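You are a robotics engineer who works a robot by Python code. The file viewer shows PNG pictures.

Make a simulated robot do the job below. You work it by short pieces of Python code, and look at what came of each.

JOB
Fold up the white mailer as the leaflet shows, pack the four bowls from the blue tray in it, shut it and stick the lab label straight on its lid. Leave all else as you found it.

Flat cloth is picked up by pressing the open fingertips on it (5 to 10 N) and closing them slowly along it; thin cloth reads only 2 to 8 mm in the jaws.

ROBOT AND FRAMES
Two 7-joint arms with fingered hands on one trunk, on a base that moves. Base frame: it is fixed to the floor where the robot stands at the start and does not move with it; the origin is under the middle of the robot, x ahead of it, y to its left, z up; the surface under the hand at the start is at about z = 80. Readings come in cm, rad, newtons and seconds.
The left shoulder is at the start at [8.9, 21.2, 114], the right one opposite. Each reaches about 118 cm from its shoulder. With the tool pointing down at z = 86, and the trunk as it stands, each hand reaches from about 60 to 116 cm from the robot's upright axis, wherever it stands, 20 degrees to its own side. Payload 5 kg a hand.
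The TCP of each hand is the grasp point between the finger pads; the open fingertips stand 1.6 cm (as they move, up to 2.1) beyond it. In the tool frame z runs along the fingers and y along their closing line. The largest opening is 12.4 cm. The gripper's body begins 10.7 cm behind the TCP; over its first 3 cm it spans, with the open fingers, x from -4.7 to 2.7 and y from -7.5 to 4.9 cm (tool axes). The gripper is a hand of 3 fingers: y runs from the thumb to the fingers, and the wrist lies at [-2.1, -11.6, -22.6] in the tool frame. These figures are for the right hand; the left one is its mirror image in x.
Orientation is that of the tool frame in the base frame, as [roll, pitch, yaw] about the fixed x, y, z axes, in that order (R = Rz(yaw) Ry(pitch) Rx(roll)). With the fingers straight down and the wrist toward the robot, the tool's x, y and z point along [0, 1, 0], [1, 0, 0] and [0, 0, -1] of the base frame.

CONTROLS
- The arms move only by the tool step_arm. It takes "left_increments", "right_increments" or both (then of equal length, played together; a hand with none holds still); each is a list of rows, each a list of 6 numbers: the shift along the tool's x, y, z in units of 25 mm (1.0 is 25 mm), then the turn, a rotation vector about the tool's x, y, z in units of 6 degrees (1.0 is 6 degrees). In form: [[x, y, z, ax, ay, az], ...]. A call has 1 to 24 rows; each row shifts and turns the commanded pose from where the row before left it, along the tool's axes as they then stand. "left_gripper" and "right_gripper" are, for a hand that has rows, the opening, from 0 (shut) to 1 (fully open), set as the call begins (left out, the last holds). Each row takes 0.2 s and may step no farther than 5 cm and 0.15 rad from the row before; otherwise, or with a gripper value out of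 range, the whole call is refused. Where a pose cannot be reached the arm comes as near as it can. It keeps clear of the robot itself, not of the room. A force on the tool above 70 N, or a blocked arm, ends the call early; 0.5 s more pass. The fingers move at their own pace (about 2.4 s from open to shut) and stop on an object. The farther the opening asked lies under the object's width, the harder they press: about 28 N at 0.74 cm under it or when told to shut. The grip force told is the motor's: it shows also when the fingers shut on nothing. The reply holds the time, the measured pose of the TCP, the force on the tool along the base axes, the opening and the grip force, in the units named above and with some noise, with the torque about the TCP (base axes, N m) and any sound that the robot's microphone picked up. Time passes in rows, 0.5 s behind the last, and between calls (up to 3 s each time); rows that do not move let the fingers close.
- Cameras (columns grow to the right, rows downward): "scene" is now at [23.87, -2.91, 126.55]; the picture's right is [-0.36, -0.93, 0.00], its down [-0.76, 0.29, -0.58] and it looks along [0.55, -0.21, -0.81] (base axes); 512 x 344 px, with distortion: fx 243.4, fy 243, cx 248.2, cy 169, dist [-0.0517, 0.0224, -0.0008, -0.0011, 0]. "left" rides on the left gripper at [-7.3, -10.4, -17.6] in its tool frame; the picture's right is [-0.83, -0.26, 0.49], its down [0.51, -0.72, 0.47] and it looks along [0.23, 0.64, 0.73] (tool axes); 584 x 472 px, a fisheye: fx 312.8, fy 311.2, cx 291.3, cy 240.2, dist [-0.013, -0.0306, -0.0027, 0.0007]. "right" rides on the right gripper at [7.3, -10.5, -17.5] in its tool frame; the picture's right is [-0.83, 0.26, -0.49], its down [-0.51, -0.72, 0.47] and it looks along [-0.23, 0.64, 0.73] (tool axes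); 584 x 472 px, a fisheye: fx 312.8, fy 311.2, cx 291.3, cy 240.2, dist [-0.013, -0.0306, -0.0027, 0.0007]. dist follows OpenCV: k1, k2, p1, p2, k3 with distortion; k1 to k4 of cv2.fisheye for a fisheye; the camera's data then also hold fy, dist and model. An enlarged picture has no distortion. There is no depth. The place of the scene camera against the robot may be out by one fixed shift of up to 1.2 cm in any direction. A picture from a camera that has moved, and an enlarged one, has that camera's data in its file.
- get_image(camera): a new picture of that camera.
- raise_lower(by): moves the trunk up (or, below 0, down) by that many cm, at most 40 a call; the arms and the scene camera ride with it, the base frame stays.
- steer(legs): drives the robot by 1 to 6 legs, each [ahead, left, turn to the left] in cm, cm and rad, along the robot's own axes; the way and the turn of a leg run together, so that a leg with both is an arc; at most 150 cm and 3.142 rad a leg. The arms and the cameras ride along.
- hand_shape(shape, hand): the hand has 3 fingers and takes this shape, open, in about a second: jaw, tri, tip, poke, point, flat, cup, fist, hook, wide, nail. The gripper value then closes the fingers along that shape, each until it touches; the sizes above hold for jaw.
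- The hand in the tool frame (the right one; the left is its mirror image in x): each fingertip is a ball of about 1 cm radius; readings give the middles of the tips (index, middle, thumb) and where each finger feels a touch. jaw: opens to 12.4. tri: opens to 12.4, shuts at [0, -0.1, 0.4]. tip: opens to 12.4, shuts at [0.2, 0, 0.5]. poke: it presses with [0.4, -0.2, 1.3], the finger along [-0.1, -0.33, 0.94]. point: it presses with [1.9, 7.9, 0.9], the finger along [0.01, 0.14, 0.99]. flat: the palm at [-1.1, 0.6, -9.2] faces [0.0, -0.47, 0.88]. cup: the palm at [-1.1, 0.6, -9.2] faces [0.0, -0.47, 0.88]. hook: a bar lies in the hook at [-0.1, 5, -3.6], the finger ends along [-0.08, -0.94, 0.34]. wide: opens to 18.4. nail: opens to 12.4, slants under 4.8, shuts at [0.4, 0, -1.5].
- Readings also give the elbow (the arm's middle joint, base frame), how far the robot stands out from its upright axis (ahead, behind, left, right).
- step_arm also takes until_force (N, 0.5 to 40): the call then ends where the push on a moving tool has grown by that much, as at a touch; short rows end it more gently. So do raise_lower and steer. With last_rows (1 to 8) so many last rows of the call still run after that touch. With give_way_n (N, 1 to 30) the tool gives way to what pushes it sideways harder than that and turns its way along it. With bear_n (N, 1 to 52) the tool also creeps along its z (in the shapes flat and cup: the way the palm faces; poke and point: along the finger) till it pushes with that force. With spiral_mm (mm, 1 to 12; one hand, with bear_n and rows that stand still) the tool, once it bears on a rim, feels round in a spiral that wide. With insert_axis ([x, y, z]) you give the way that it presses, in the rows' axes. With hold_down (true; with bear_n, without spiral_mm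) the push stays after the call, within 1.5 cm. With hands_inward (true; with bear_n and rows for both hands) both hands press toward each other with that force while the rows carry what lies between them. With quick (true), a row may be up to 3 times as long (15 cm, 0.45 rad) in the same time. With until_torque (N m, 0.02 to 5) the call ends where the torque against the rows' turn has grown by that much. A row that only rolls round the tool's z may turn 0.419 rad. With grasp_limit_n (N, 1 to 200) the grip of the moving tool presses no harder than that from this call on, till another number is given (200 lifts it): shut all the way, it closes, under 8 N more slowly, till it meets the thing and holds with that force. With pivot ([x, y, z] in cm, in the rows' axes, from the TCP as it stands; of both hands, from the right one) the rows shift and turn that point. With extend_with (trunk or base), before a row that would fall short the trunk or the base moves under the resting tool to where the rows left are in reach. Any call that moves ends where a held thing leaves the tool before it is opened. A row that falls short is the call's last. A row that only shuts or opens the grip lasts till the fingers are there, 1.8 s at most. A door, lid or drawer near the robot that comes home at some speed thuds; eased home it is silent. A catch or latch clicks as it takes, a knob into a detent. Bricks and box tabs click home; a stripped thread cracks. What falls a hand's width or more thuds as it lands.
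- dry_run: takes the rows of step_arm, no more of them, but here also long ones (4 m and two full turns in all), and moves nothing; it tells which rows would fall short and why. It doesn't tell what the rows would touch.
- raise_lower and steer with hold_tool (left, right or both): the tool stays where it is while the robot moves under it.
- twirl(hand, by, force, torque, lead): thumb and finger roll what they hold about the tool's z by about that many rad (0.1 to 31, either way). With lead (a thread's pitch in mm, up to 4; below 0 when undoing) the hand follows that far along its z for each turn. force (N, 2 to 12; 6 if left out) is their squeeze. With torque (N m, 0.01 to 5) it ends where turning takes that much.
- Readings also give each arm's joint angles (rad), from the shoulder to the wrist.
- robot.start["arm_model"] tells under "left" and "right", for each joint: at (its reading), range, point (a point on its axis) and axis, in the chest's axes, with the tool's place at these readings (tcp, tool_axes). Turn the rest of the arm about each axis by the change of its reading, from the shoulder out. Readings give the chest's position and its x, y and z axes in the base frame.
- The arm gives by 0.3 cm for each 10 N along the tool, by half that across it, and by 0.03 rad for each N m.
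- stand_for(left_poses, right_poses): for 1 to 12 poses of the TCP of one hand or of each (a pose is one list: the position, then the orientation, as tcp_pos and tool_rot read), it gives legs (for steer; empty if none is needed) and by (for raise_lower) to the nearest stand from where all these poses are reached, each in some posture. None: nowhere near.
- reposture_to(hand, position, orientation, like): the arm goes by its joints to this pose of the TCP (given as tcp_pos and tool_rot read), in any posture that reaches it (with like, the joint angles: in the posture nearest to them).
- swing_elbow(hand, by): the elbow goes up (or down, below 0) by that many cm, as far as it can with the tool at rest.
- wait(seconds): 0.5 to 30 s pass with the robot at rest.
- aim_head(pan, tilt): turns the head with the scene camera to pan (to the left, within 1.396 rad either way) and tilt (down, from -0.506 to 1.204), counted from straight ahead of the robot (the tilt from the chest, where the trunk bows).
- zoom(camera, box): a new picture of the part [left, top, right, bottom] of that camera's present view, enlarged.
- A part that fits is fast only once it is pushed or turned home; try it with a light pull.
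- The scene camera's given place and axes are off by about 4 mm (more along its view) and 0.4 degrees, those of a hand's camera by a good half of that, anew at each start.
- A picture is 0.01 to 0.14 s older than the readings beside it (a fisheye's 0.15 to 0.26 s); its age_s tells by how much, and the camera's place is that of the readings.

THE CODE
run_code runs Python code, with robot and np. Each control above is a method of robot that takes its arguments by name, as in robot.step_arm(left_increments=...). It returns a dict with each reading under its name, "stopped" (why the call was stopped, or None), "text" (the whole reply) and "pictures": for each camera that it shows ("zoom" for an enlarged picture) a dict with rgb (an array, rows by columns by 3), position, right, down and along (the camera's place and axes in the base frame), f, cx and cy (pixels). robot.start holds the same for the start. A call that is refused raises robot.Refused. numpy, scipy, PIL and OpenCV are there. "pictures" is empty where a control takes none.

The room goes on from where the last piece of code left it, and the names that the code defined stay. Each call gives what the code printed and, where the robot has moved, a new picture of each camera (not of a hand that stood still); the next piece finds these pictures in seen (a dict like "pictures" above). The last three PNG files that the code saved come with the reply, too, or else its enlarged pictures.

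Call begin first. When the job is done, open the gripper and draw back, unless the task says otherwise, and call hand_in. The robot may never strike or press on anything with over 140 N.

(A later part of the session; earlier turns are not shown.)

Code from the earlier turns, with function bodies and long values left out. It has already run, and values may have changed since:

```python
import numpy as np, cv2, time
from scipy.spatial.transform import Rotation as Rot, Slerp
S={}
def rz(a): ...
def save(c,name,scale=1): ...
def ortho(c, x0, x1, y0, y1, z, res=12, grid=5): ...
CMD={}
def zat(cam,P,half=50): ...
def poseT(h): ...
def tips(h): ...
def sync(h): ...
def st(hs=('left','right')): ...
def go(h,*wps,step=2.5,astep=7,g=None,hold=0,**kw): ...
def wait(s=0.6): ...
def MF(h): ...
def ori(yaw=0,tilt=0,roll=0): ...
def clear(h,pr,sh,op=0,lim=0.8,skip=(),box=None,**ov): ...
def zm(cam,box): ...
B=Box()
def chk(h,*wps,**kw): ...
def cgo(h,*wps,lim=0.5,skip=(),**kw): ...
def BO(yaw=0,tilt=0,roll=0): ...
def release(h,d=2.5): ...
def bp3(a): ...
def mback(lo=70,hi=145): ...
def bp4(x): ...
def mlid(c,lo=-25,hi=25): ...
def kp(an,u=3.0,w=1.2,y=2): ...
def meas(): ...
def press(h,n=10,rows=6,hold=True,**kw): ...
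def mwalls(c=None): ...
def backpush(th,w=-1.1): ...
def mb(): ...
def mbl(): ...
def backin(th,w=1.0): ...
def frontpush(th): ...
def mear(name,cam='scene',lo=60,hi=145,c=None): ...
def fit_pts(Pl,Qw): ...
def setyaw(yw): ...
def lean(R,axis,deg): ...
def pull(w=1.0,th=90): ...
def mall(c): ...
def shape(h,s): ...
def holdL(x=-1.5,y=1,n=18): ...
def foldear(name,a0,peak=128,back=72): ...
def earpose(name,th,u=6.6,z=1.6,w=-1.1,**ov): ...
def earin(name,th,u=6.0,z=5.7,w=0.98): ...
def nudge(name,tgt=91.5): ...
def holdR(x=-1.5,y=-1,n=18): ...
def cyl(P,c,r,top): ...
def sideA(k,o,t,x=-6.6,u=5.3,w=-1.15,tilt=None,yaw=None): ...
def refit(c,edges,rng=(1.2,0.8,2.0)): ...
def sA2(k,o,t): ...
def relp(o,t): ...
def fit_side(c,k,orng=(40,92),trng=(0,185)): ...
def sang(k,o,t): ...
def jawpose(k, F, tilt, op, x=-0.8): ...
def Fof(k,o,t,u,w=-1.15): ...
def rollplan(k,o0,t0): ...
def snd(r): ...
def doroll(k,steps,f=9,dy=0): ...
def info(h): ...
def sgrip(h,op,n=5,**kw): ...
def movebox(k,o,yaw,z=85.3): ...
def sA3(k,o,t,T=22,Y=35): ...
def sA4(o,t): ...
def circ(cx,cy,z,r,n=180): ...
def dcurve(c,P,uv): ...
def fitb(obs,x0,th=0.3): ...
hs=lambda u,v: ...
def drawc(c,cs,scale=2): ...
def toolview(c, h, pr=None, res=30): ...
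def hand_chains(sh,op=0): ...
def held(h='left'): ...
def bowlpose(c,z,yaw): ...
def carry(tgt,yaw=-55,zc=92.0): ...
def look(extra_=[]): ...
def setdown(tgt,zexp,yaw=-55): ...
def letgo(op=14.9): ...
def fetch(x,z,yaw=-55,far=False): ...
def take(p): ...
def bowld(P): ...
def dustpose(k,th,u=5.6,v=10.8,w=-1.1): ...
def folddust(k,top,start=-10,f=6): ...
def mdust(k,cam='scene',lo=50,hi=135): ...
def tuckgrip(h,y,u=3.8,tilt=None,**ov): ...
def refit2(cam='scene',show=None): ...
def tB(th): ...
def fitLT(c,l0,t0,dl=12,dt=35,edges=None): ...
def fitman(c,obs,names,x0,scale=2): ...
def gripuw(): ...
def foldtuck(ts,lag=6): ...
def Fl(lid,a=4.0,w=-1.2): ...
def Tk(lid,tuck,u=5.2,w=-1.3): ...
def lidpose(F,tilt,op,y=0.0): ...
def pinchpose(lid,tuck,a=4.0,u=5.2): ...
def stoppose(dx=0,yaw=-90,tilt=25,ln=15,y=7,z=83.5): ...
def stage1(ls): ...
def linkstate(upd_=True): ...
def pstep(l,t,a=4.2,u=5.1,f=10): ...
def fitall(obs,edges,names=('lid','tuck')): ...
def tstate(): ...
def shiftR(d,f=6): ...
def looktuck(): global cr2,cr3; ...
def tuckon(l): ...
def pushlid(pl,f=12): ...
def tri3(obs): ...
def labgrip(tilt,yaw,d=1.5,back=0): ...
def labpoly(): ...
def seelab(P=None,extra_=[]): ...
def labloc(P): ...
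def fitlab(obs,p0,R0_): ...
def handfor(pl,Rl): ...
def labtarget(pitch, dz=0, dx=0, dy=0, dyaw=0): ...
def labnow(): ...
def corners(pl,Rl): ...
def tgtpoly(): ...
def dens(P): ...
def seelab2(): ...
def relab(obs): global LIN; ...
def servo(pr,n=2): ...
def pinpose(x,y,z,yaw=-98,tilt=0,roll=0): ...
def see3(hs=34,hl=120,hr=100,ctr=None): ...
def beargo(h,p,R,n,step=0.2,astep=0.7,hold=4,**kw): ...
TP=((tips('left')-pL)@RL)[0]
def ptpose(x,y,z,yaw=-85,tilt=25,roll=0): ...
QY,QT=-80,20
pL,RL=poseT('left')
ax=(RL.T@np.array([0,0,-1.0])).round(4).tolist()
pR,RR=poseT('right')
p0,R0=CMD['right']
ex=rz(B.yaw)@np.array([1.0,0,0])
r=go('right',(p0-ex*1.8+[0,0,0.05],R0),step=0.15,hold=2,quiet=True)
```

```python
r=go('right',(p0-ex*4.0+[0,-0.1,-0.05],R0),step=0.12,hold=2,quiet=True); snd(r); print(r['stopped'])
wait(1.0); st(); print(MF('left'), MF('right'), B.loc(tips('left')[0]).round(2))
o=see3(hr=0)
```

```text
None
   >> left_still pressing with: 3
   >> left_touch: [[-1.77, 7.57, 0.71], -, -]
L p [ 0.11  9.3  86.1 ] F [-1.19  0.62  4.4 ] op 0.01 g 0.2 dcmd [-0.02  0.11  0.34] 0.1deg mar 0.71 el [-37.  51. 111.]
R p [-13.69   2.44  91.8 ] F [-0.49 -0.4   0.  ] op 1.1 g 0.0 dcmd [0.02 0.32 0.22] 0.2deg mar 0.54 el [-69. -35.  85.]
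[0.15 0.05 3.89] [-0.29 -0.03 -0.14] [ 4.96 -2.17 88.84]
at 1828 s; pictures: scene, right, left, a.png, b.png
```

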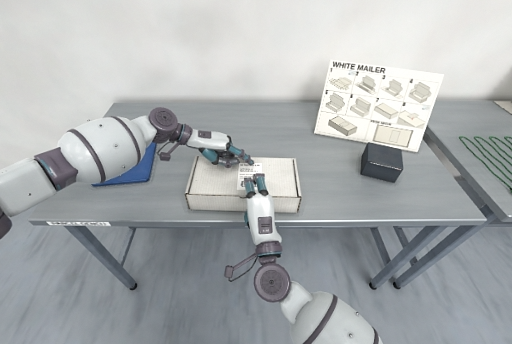

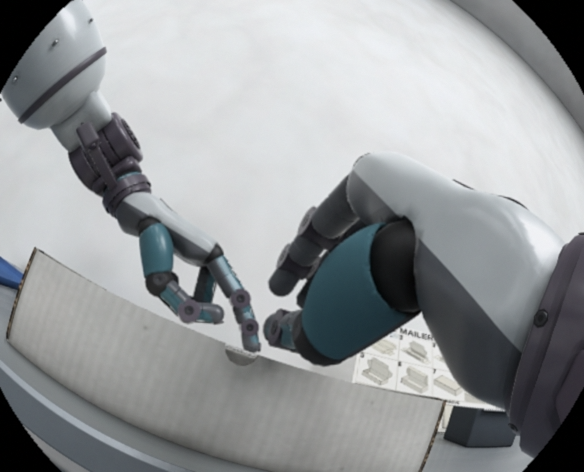

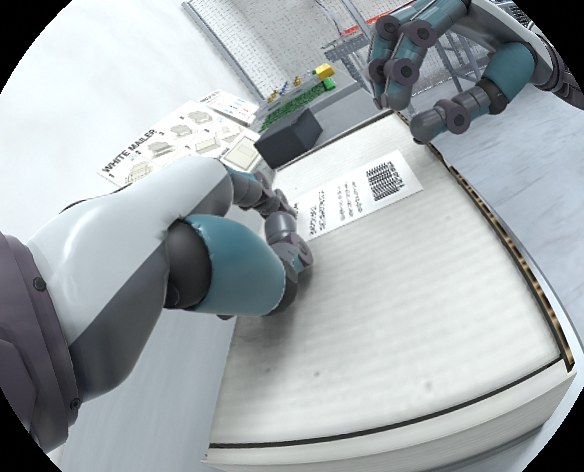

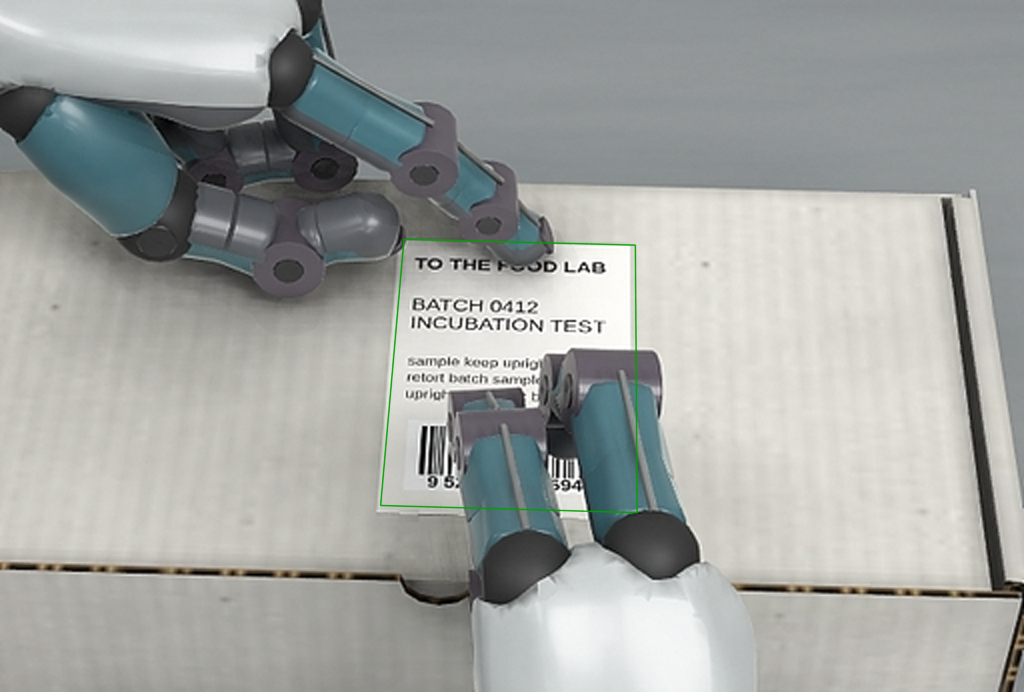

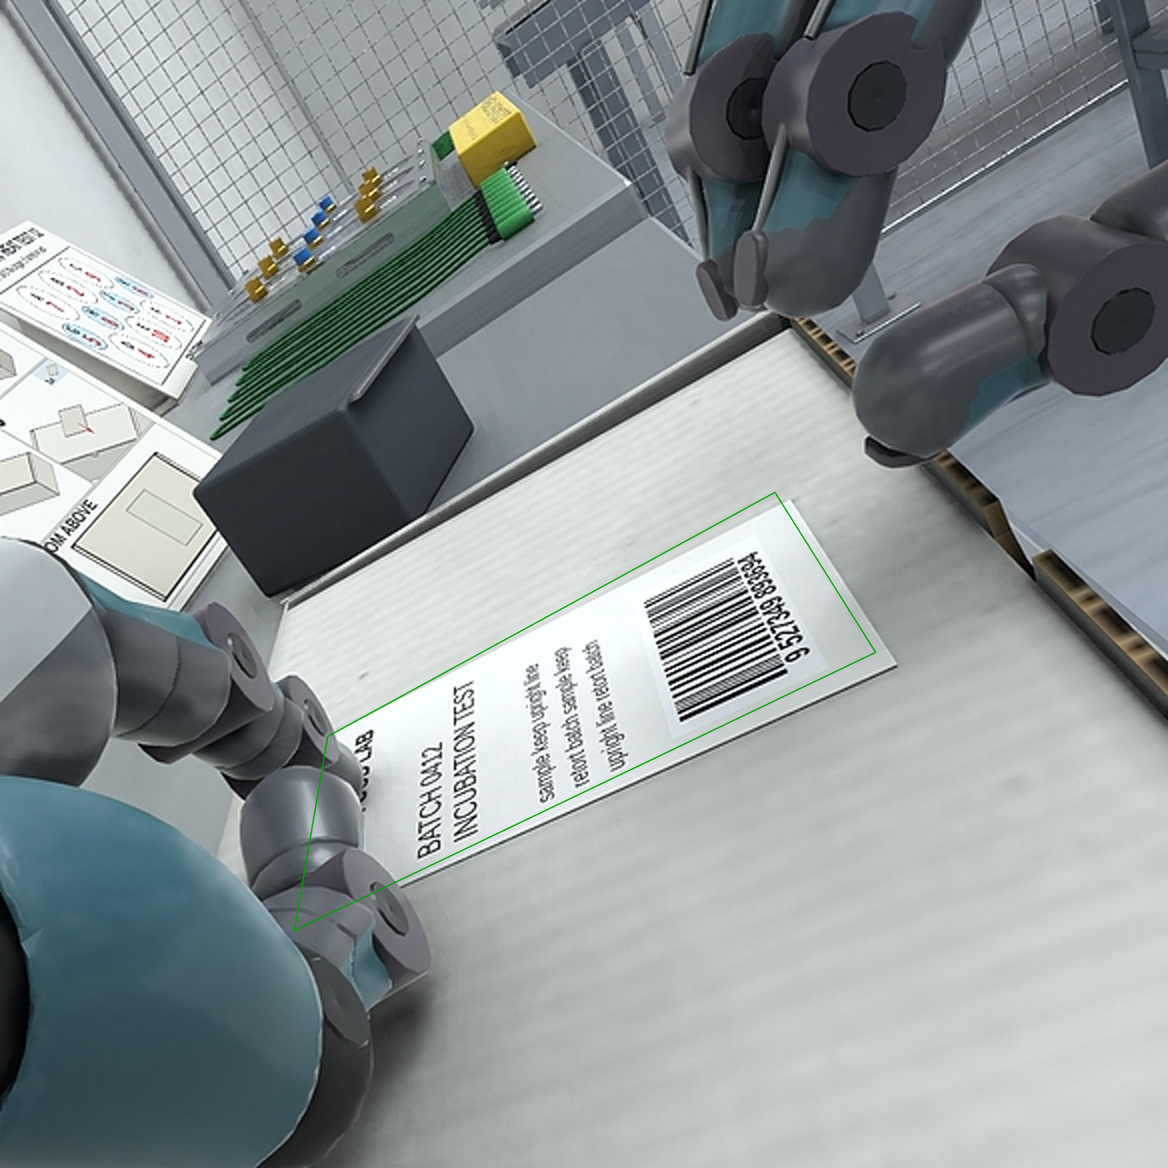

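```python
r=cgo('right',(p0-ex*6+[0,-1,2.5],R0),(p0-ex*8+[0,-14,12],R0),step=1.5,quiet=True); snd(r); print(r['stopped'])
wait(0.5); st()
c=zat('scene',B.L([0,-2.03,88]),66)
o=ortho(c,-18,7,-20,24,88.0,res=24,grid=5)
print(type(o))
```

```text
None
   >> left_still pressing with: 3
   >> left_touch: [[-1.85, 7.58, 0.69], -, -]
L p [ 0.11  9.31 86.1 ] F [-0.5   1.63  3.9 ] op 0.0 g 0.1 dcmd [-0.03  0.1   0.34] 0.1deg mar 0.71 el [-37.  51. 111.]
R p [-17.54 -11.1  103.87] F [ 0.09 -0.82 -0.1 ] op 1.1 g 0.0 dcmd [-0.12  0.14  0.2 ] 0.2deg mar 0.19 el [-73. -47.  91.]
<class 'numpy.ndarray'>
at 1832 s; pictures: scene, right, 1842_zoom.png
```

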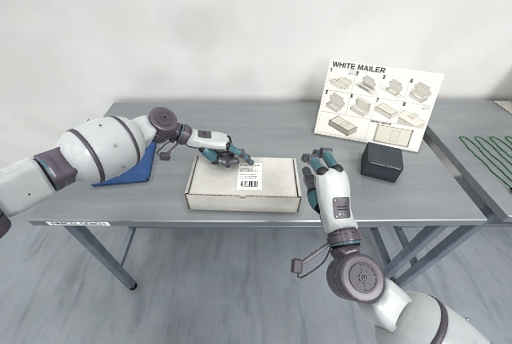

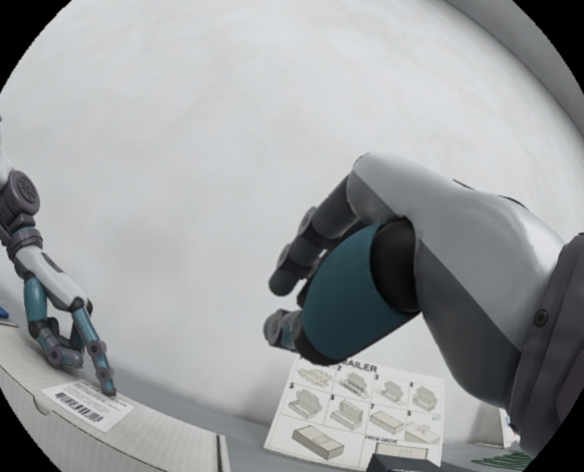

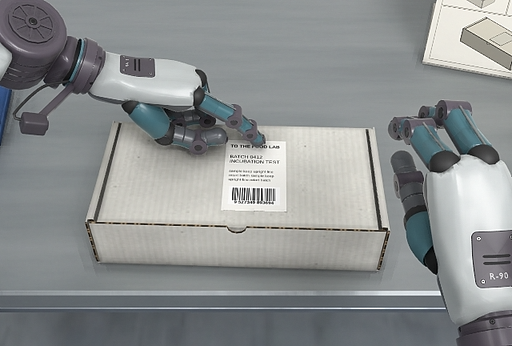

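```python
from PIL import Image
Image.fromarray(o).save('a.png')
c2=zat('scene',B.L([0,-2.03,88]),30)
o2=ortho(c2,-16,5,-8,12,88.0,res=48,grid=5); Image.fromarray(o2).save('b.png')
c3=zm('scene',[312,110,372,150]); save(c3,'c.png',2)
```

```text
at 1832 s; pictures: a.png, b.png, c.png
```

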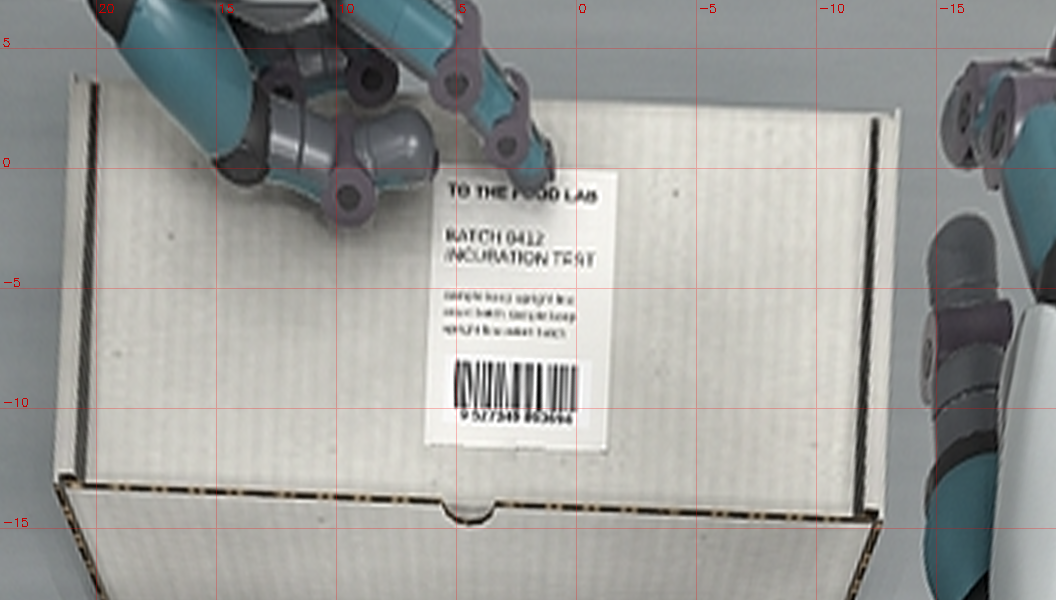

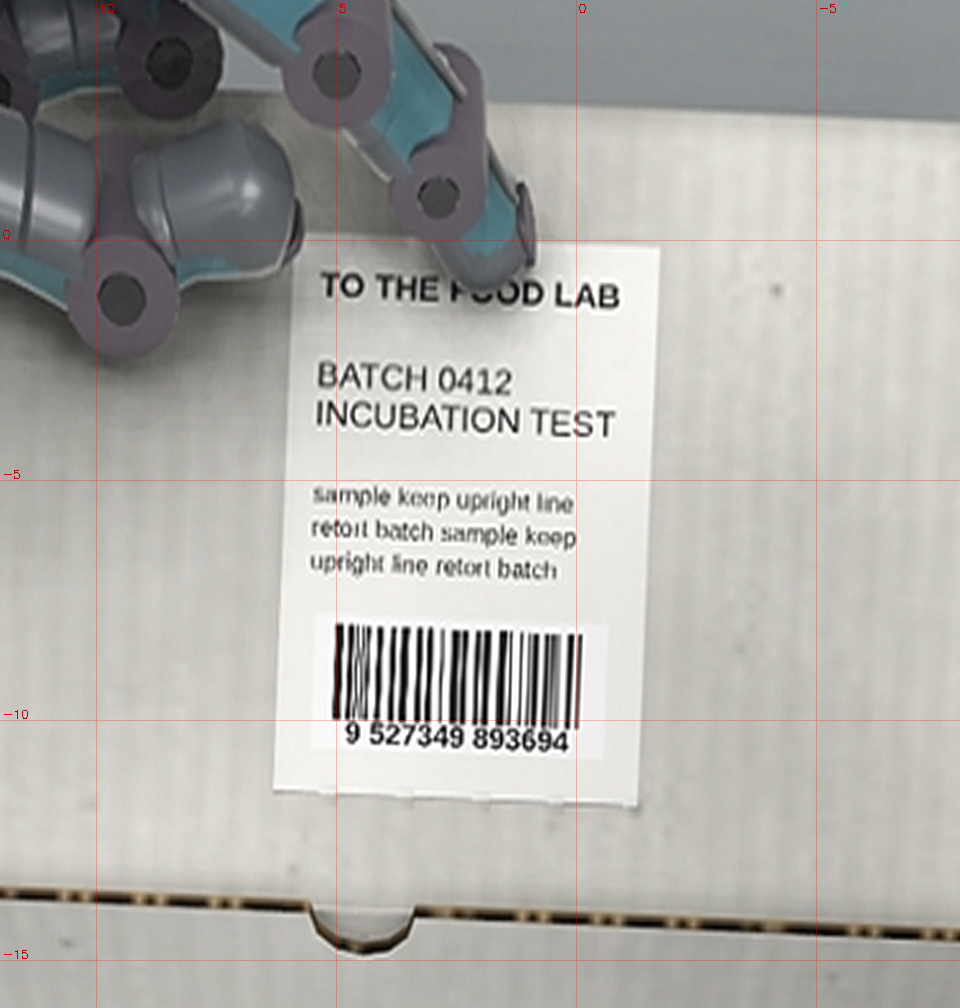

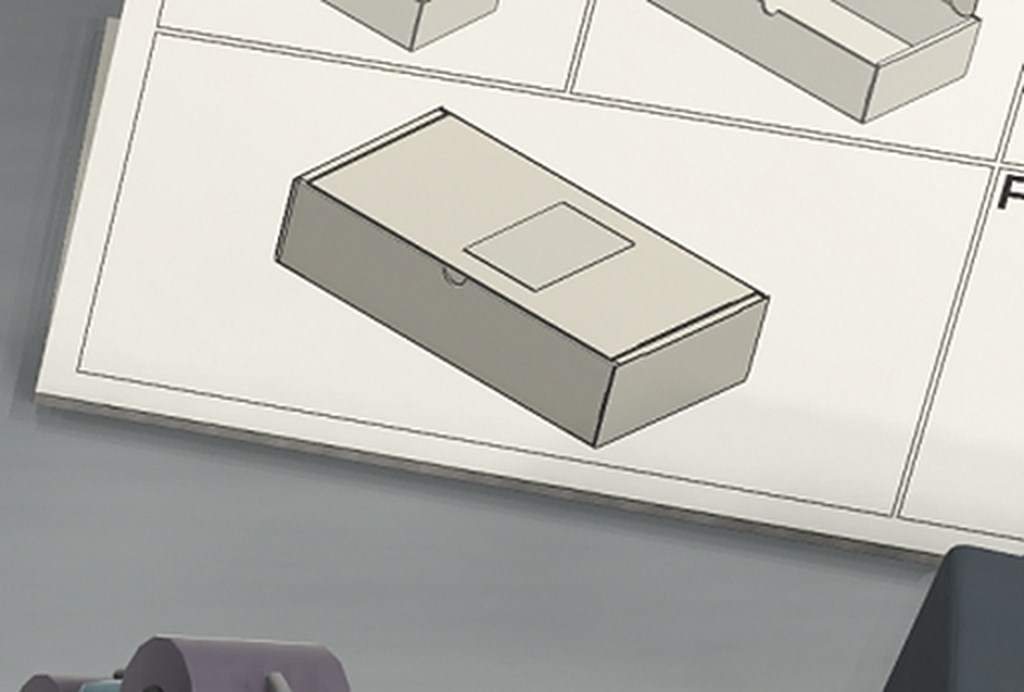

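```python
def vax(h): return (poseT(h)[1].T@np.array([0,0,-1.0])).round(4).tolist()
r=press('left',8,rows=10,insert_axis=vax('left')); snd(r); print(r['stopped'],MF('left'),B.loc(tips('left')[0]).round(2))
release('left',1.6)
QT=16
def dab(x,y,n=8,rows=10):
    r=go('left',ptpose(x,y,90.3,QY,QT),step=1.0,astep=3,quiet=True); snd(r)
    r=go('left',ptpose(x,y,88.9,QY,QT),step=0.25,until_force=3,quiet=True); snd(r)
    r=press('left',n,rows=rows,insert_axis=vax('left')); snd(r)
    print((x,y),r['stopped'],MF('left'),B.loc(tips('left')[0]).round(2),[t is not None for t in (r.get('left_touch') or [])])
    release('left',1.8)
dab(-0.2,-1.9,9,12)
st()
o=see3(hr=0)
```

```text
>> left_still pressing with: 8
   >> left_touch: [[-1.9, 7.62, 0.51], -, -]
None [-0.27  1.59  6.38] [ 4.96 -1.95 88.64]
   >> left_touch: [-, -, [-1.68, -3.43, -5.36]]
   >> stops so far: 1, the hardest at 76 N
   >> stopped in row 16 (left hand): the force on the tool passed its limit at 76 N (the readings are from after the stop); the commanded pose is now the measured one
Traceback (most recent call last):
  File "code211", line 11, in <module>
    dab(-0.2,-1.9,9,12)
    ~~~^^^^^^^^^^^^^^^^
  File "code211", line 6, in dab
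    r=go('left',ptpose(x,y,90.3,QY,QT),step=1.0,astep=3,quiet=True); snd(r)
Halt: stopped in row 16 (left hand): the force on the tool passed its limit at 76 N (the readings are from after the stop); the commanded pose is now the measured one
at 1840 s; hardest force stop 76 N; pictures: scene, left
```

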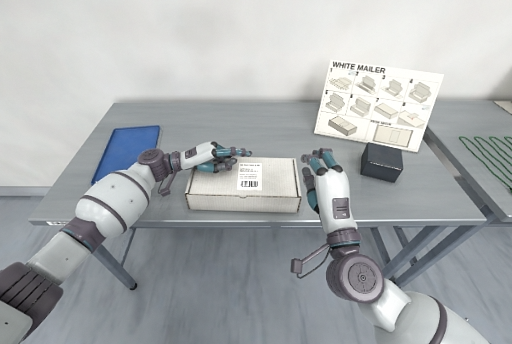

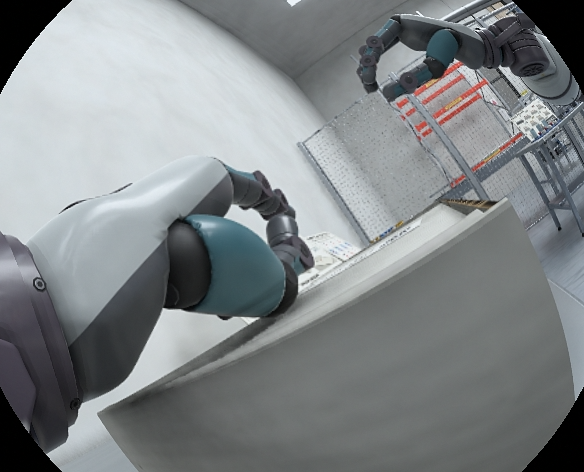

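```python
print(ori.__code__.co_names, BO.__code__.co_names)
print('R0',np.round(R0,2)); print('ori0',np.round(ori(0,0,0),2))
st(); print([B.loc(t).round(2) for t in tips('left')]); print(np.round(poseT('left')[1],2))
import types
mine=['p0','R0','ex','ax','o','o2','c','c2','c3','e','p','R','r','d','TT','TP','PY','PT','QY','QT','pL','RL','pR','RR','cp','lt','tl','op','dz','w1','w2','w3','yw','fn','P','ctr','pl','Rl','Image']
import dis
for k,f in list(globals().items()):
    if isinstance(f,types.FunctionType):
        def gl(co):
            s={i.argval for i in dis.get_instructions(co) if i.opname=='LOAD_GLOBAL'}
            for cc in co.co_consts:
                if isinstance(cc,types.CodeType): s|=gl(cc)
            return s
        u=gl(f.__code__)&set(mine)
        if u: print(k,u)
c=zat('scene',B.L([0,4,88]),45); save(c,'a.png',2)
```

```text
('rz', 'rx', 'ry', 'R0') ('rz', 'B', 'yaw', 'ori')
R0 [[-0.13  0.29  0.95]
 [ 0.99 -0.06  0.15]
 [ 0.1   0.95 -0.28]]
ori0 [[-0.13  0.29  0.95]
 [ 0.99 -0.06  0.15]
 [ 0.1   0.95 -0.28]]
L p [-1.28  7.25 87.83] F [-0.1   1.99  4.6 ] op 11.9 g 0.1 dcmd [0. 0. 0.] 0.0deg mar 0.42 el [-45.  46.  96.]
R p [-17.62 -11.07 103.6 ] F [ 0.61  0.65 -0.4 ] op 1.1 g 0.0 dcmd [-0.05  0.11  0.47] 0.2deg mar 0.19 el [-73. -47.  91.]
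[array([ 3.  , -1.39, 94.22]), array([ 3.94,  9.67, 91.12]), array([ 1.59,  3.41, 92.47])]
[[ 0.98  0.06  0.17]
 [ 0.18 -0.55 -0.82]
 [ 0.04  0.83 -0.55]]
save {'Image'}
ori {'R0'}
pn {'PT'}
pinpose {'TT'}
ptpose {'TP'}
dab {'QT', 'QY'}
at 1840 s; pictures: a.png
```

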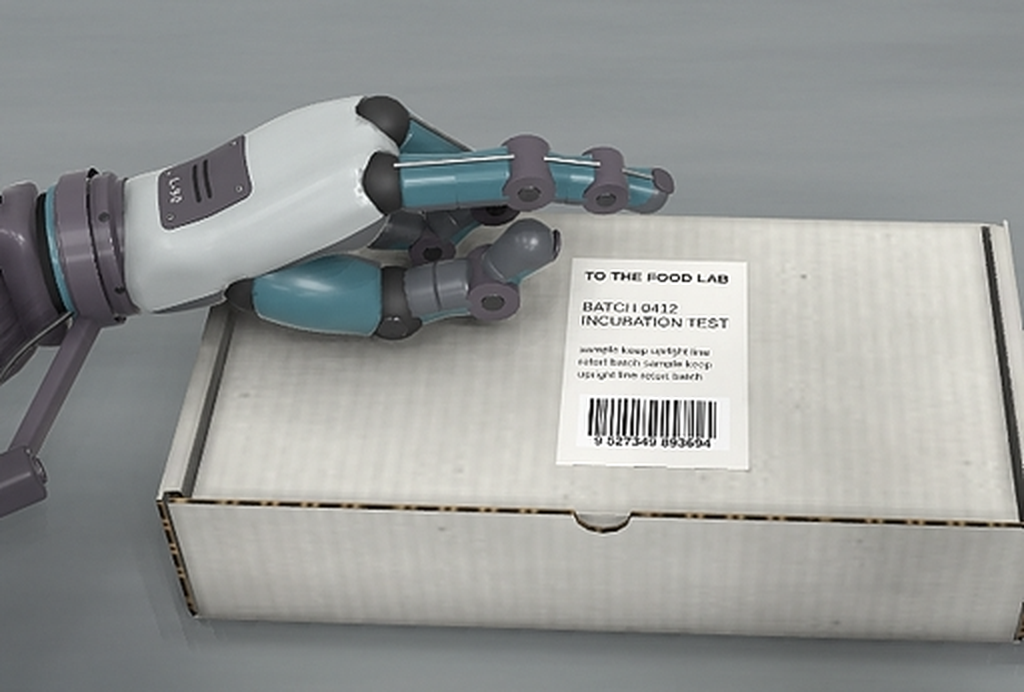

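```python
R0=np.array([[0,1,0],[1,0,0],[0,0,-1.0]])
R_=BO(-80,20); print('check thumb-index', (rz(-B.yaw)@(R_@(np.array([-2.35,3.74,-3.35])-TP))).round(2),'expected ~[-1.31 4.79 1.82]')
sync('left')
r=go('left',(CMD['left'][0]+[0,0,10],None),step=1.0,quiet=True); snd(r)
print(chk('left',ptpose(4,14,103,-80,20)))
r=cgo('left',ptpose(4,14,103,-80,20),step=1.5,astep=4,quiet=True); snd(r); st()
c=zat('scene',B.L([0,0,86]),66); save(c,'a.png',2)
c=zat('scene',B.L([0,13,87]),30); save(c,'b.png',2)
c=zat('left',B.L([0,8,86]),150); save(c,'c.png',2)
```

```text
check thumb-index [-1.37  4.78  1.63] expected ~[-1.31 4.79 1.82]
   ## stops so far: 1, the hardest at 76 N
left n 8 minmargin 0.47 q [ 1.43  0.86 -0.98  1.38  2.1  -1.19 -1.17] {}
(array([ 1.43,  0.86, -0.98,  1.38,  2.1 , -1.19, -1.17]), {})
   ## stops so far: 1, the hardest at 76 N
L p [-0.24 25.63 99.86] F [0.43 0.27 1.2 ] op 11.9 g 0.0 dcmd [ 0.12 -0.15  0.34] 0.8deg mar 0.76 el [-43.  59. 113.]
R p [-17.46 -11.27 103.66] F [-0.62 -0.34  0.4 ] op 1.1 g 0.0 dcmd [-0.21  0.31  0.41] 0.2deg mar 0.19 el [-73. -47.  91.]
at 1846 s; pictures: scene, left, a.png, b.png, c.png
```

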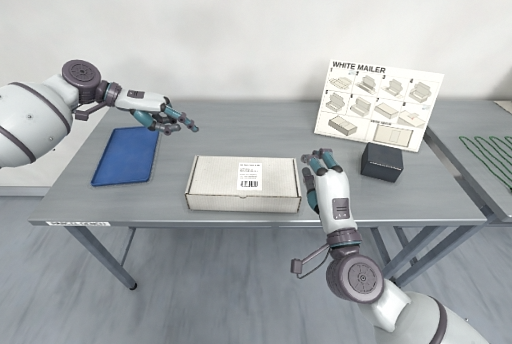

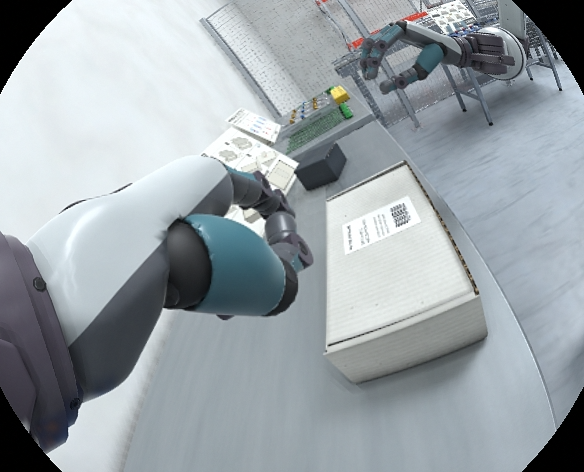

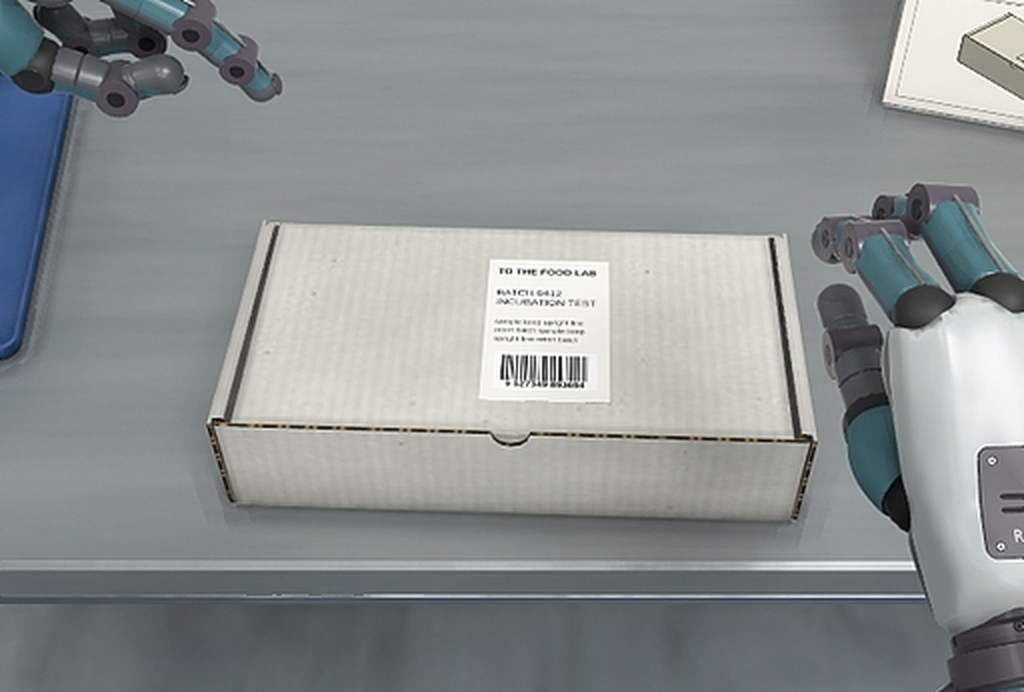

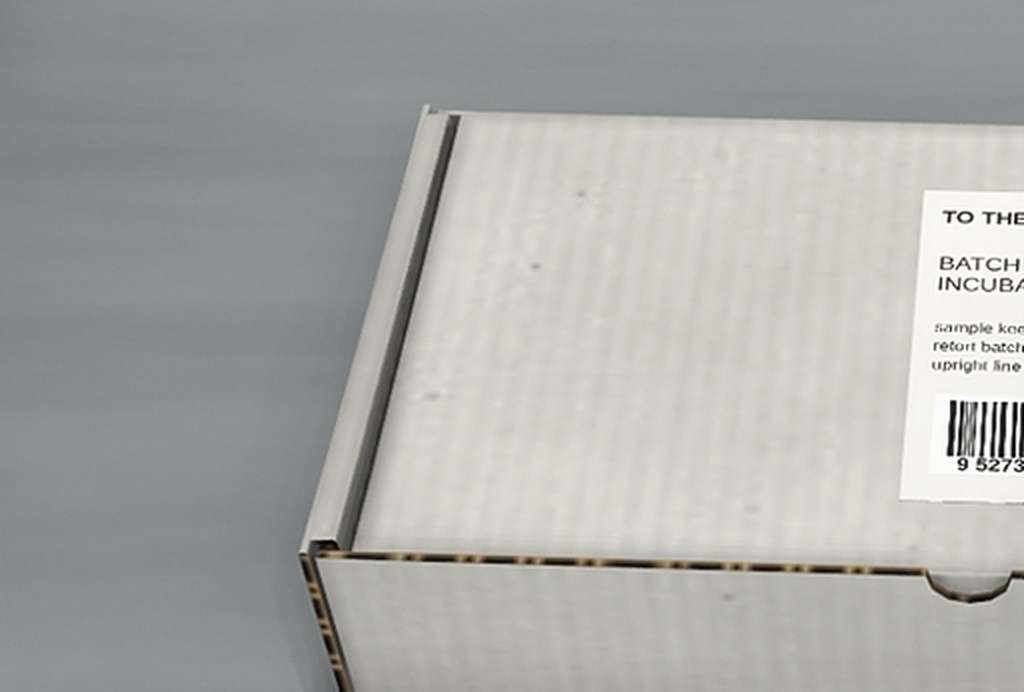

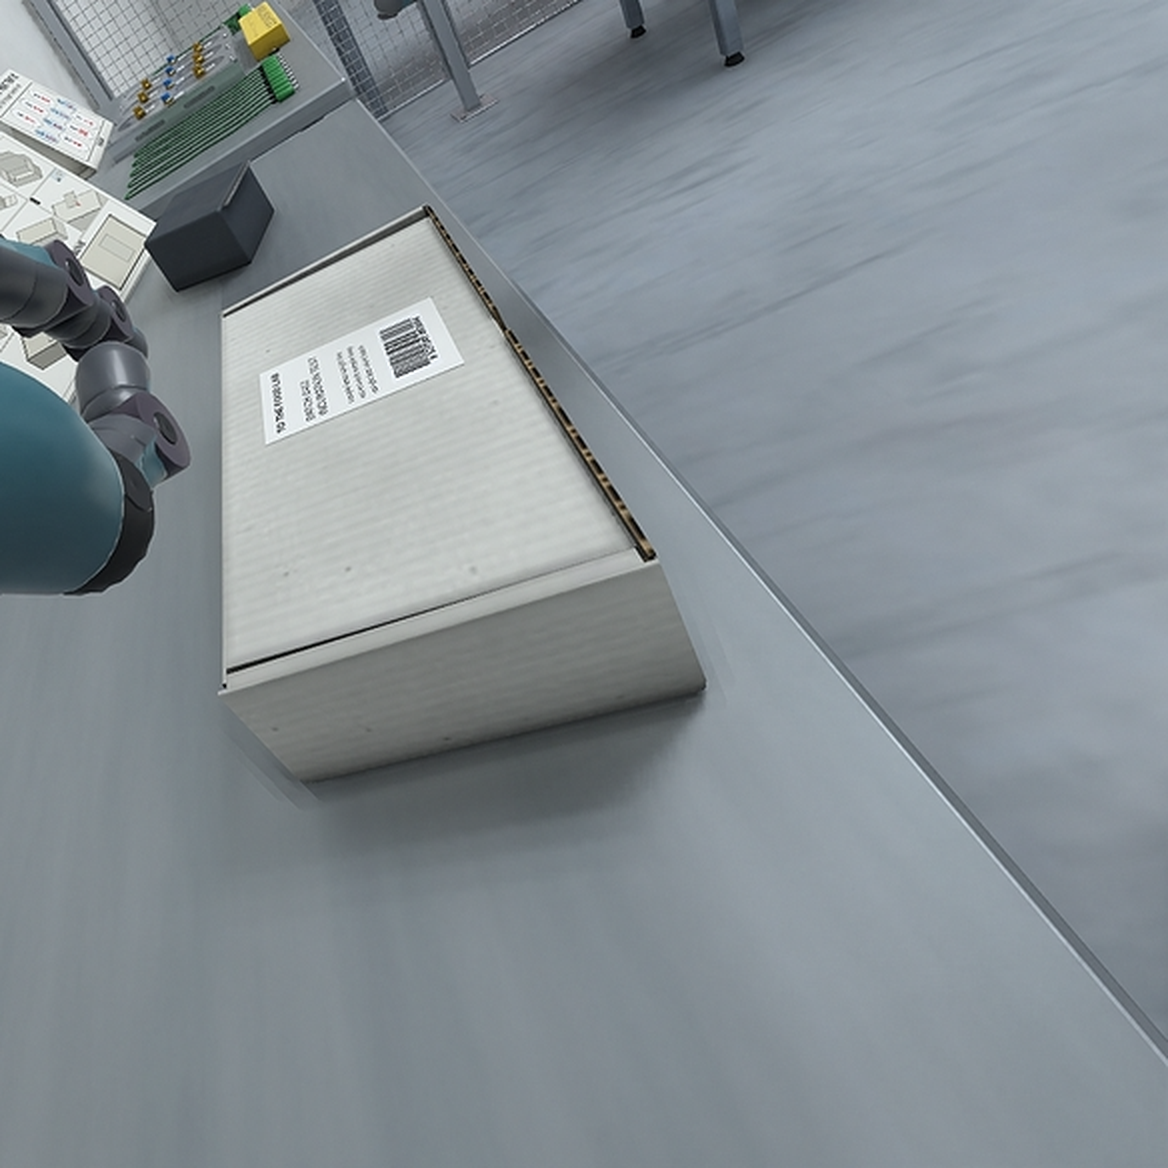

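```python
DY_,DT_=-80,15
def dab(x,y,n=8,rows=10):
    wp=ptpose(x,y,90.3,DY_,DT_)
    assert np.degrees(Rot.from_matrix(wp[1]@CMD['left'][1].T).magnitude())<10
    r=cgo('left',wp,step=1.0,astep=3,until_force=5,quiet=True)
    if r['stopped']: print('travel',r['stopped']); return
    r=go('left',ptpose(x,y,88.3,DY_,DT_),step=0.15,until_force=2.5,quiet=True)
    wait(0.5) if False else None
    z1=B.loc(tips('left')[0]).round(2)
    r=press('left',n,rows=rows,insert_axis=vax('left'))
    print((x,y),'touch',z1,'pressed',B.loc(tips('left')[0]).round(2),MF('left'),r['stopped'],[t is not None for t in (r.get('left_touch') or [])], r.get('sound'))
    release('left',2.0)
r=cgo('left',ptpose(-0.2,-1.9,96,DY_,DT_),ptpose(-0.2,-1.9,91,DY_,DT_),step=1.5,astep=3,until_force=5,quiet=True); print(r['stopped'])
dab(-0.2,-1.9,9,12)
st()
o=see3(hr=0)
```

```text
None
   >> left_touch: [[-1.8, 7.62, 0.8], -, -]
   >> stops so far: 1, the hardest at 76 N
   >> stopped in row 13 (left hand): the force on the tool changed by as much as was asked; the commanded pose now lies on the row's line, as far along as the tool got
   >> left_still pressing with: 9
   >> left_touch: [[-1.91, 7.65, 0.58], -, -]
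   >> stops so far: 1, the hardest at 76 N
(-0.2, -1.9) touch [-0.06 -1.91 88.77] pressed [ 0.01 -2.16 88.62] [0.17 0.44 7.4 ] None [True, False, False] None
L p [-4.98  9.9  87.89] F [ 0.27 -0.43 -0.2 ] op 0.0 g 0.0 dcmd [0. 0. 0.] 0.0deg mar 0.98 el [-41.  54. 109.]
R p [-17.56 -11.08 103.49] F [0.02 0.22 0.1 ] op 1.1 g 0.1 dcmd [-0.1   0.12  0.58] 0.2deg mar 0.19 el [-73. -47.  91.]
at 1863 s; pictures: scene, left, a.png, b.png
```

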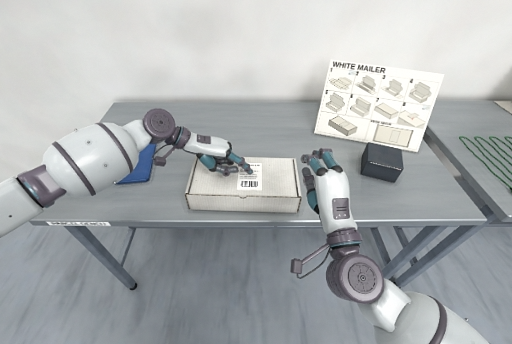

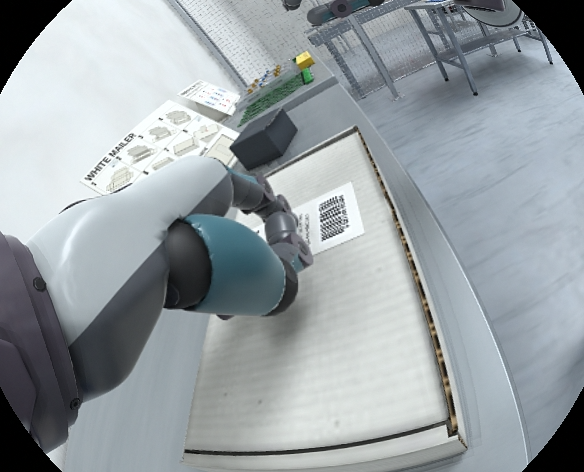

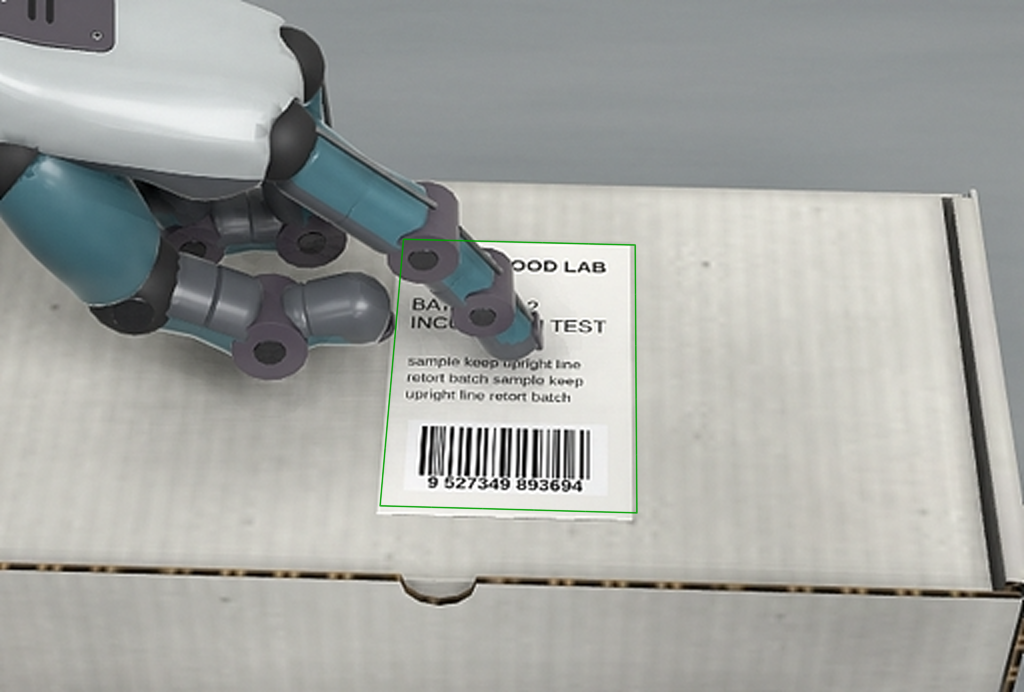

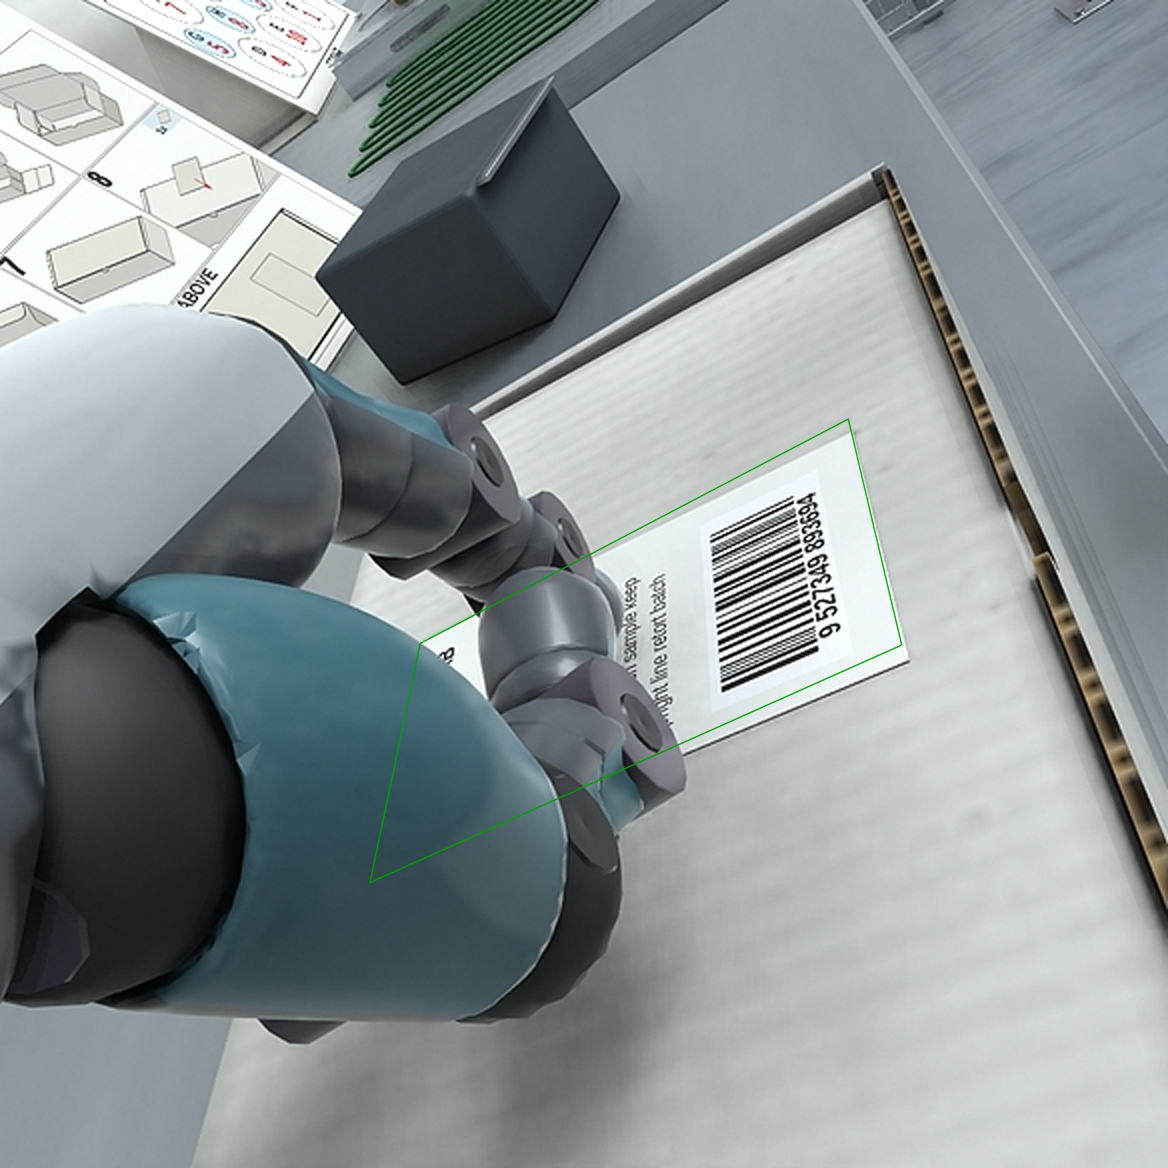

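```python
import io, contextlib
pts=[(1.4,-1.9),(4.5,-1.9),(4.5,-4.6),(1.4,-4.6),(-1.8,-4.6),(-4.9,-4.6),(-4.9,-1.9),(-1.8,-1.9),(-1.8,0.9),(-4.9,0.9),(1.4,0.9),(4.5,0.9)]
for x_,y_ in pts:
    buf=io.StringIO()
    with contextlib.redirect_stdout(buf): dab(x_,y_,9,10)
    print([l for l in buf.getvalue().splitlines() if not l.strip().startswith(('>>','##'))], [l for l in buf.getvalue().splitlines() if 'sound' in l.lower() or 'heard' in l.lower()])
st()
o=see3(hr=0)
```

```text
['(1.4, -1.9) touch [ 1.38 -2.04 88.82] pressed [ 1.48 -2.01 88.81] [0.04 0.24 6.83] None [True, False, False] None'] []
['(4.5, -1.9) touch [ 4.35 -1.99 88.8 ] pressed [ 4.37 -1.99 88.58] [0.23 0.63 7.1 ] None [True, False, False] None'] []
['(4.5, -4.6) touch [ 4.21 -4.58 88.73] pressed [ 4.46 -4.62 88.55] [-0.56  1.21  6.76] None [True, False, False] None'] []
['(1.4, -4.6) touch [ 1.44 -4.69 88.56] pressed [ 1.29 -4.7  88.68] [0.07 2.15 6.91] None [True, False, False] None'] []
['(-1.8, -4.6) touch [-2.09 -4.54 88.64] pressed [-2.09 -4.66 88.55] [-0.59  1.81  6.68] None [True, False, False] None'] []
['(-4.9, -4.6) touch [-4.89 -4.52 88.53] pressed [-4.98 -4.63 88.53] [0.12 1.44 6.76] None [True, False, False] None'] []
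['(-4.9, -1.9) touch [-5.03 -1.97 88.54] pressed [-4.99 -2.06 88.45] [-0.62  1.7   6.57] None [True, False, False] None'] []
['(-1.8, -1.9) touch [-1.89 -2.06 88.56] pressed [-1.8  -2.01 88.43] [-0.36  2.02  6.83] None [True, False, False] None'] []
['(-1.8, 0.9) touch [-1.76  0.83 88.63] pressed [-1.83  0.98 88.62] [0.27 1.21 7.01] None [True, False, False] None'] []
['(-4.9, 0.9) touch [-4.82  0.96 88.64] pressed [-4.97  0.81 88.35] [-0.17  1.06  7.4 ] None [True, False, False] None'] []
['(1.4, 0.9) touch [ 1.36  0.85 88.66] pressed [ 1.42  0.91 88.58] [0.36 1.24 7.45] None [True, False, False] None'] []
['(4.5, 0.9) touch [ 4.27  0.87 88.93] pressed [ 4.39  0.79 88.61] [-0.15  1.87  6.76] None [True, False, False] None'] []
L p [-0.08 12.5  87.91] F [0.95 0.03 0.  ] op 0.0 g 0.1 dcmd [0. 0. 0.] 0.0deg mar 0.96 el [-39.  51. 108.]
R p [-17.41 -11.09 103.7 ] F [ 0.41  0.05 -0.3 ] op 1.1 g 0.1 dcmd [-0.26  0.13  0.37] 0.2deg mar 0.19 el [-73. -47.  91.]
at 1961 s; pictures: scene, left, a.png, b.png
```

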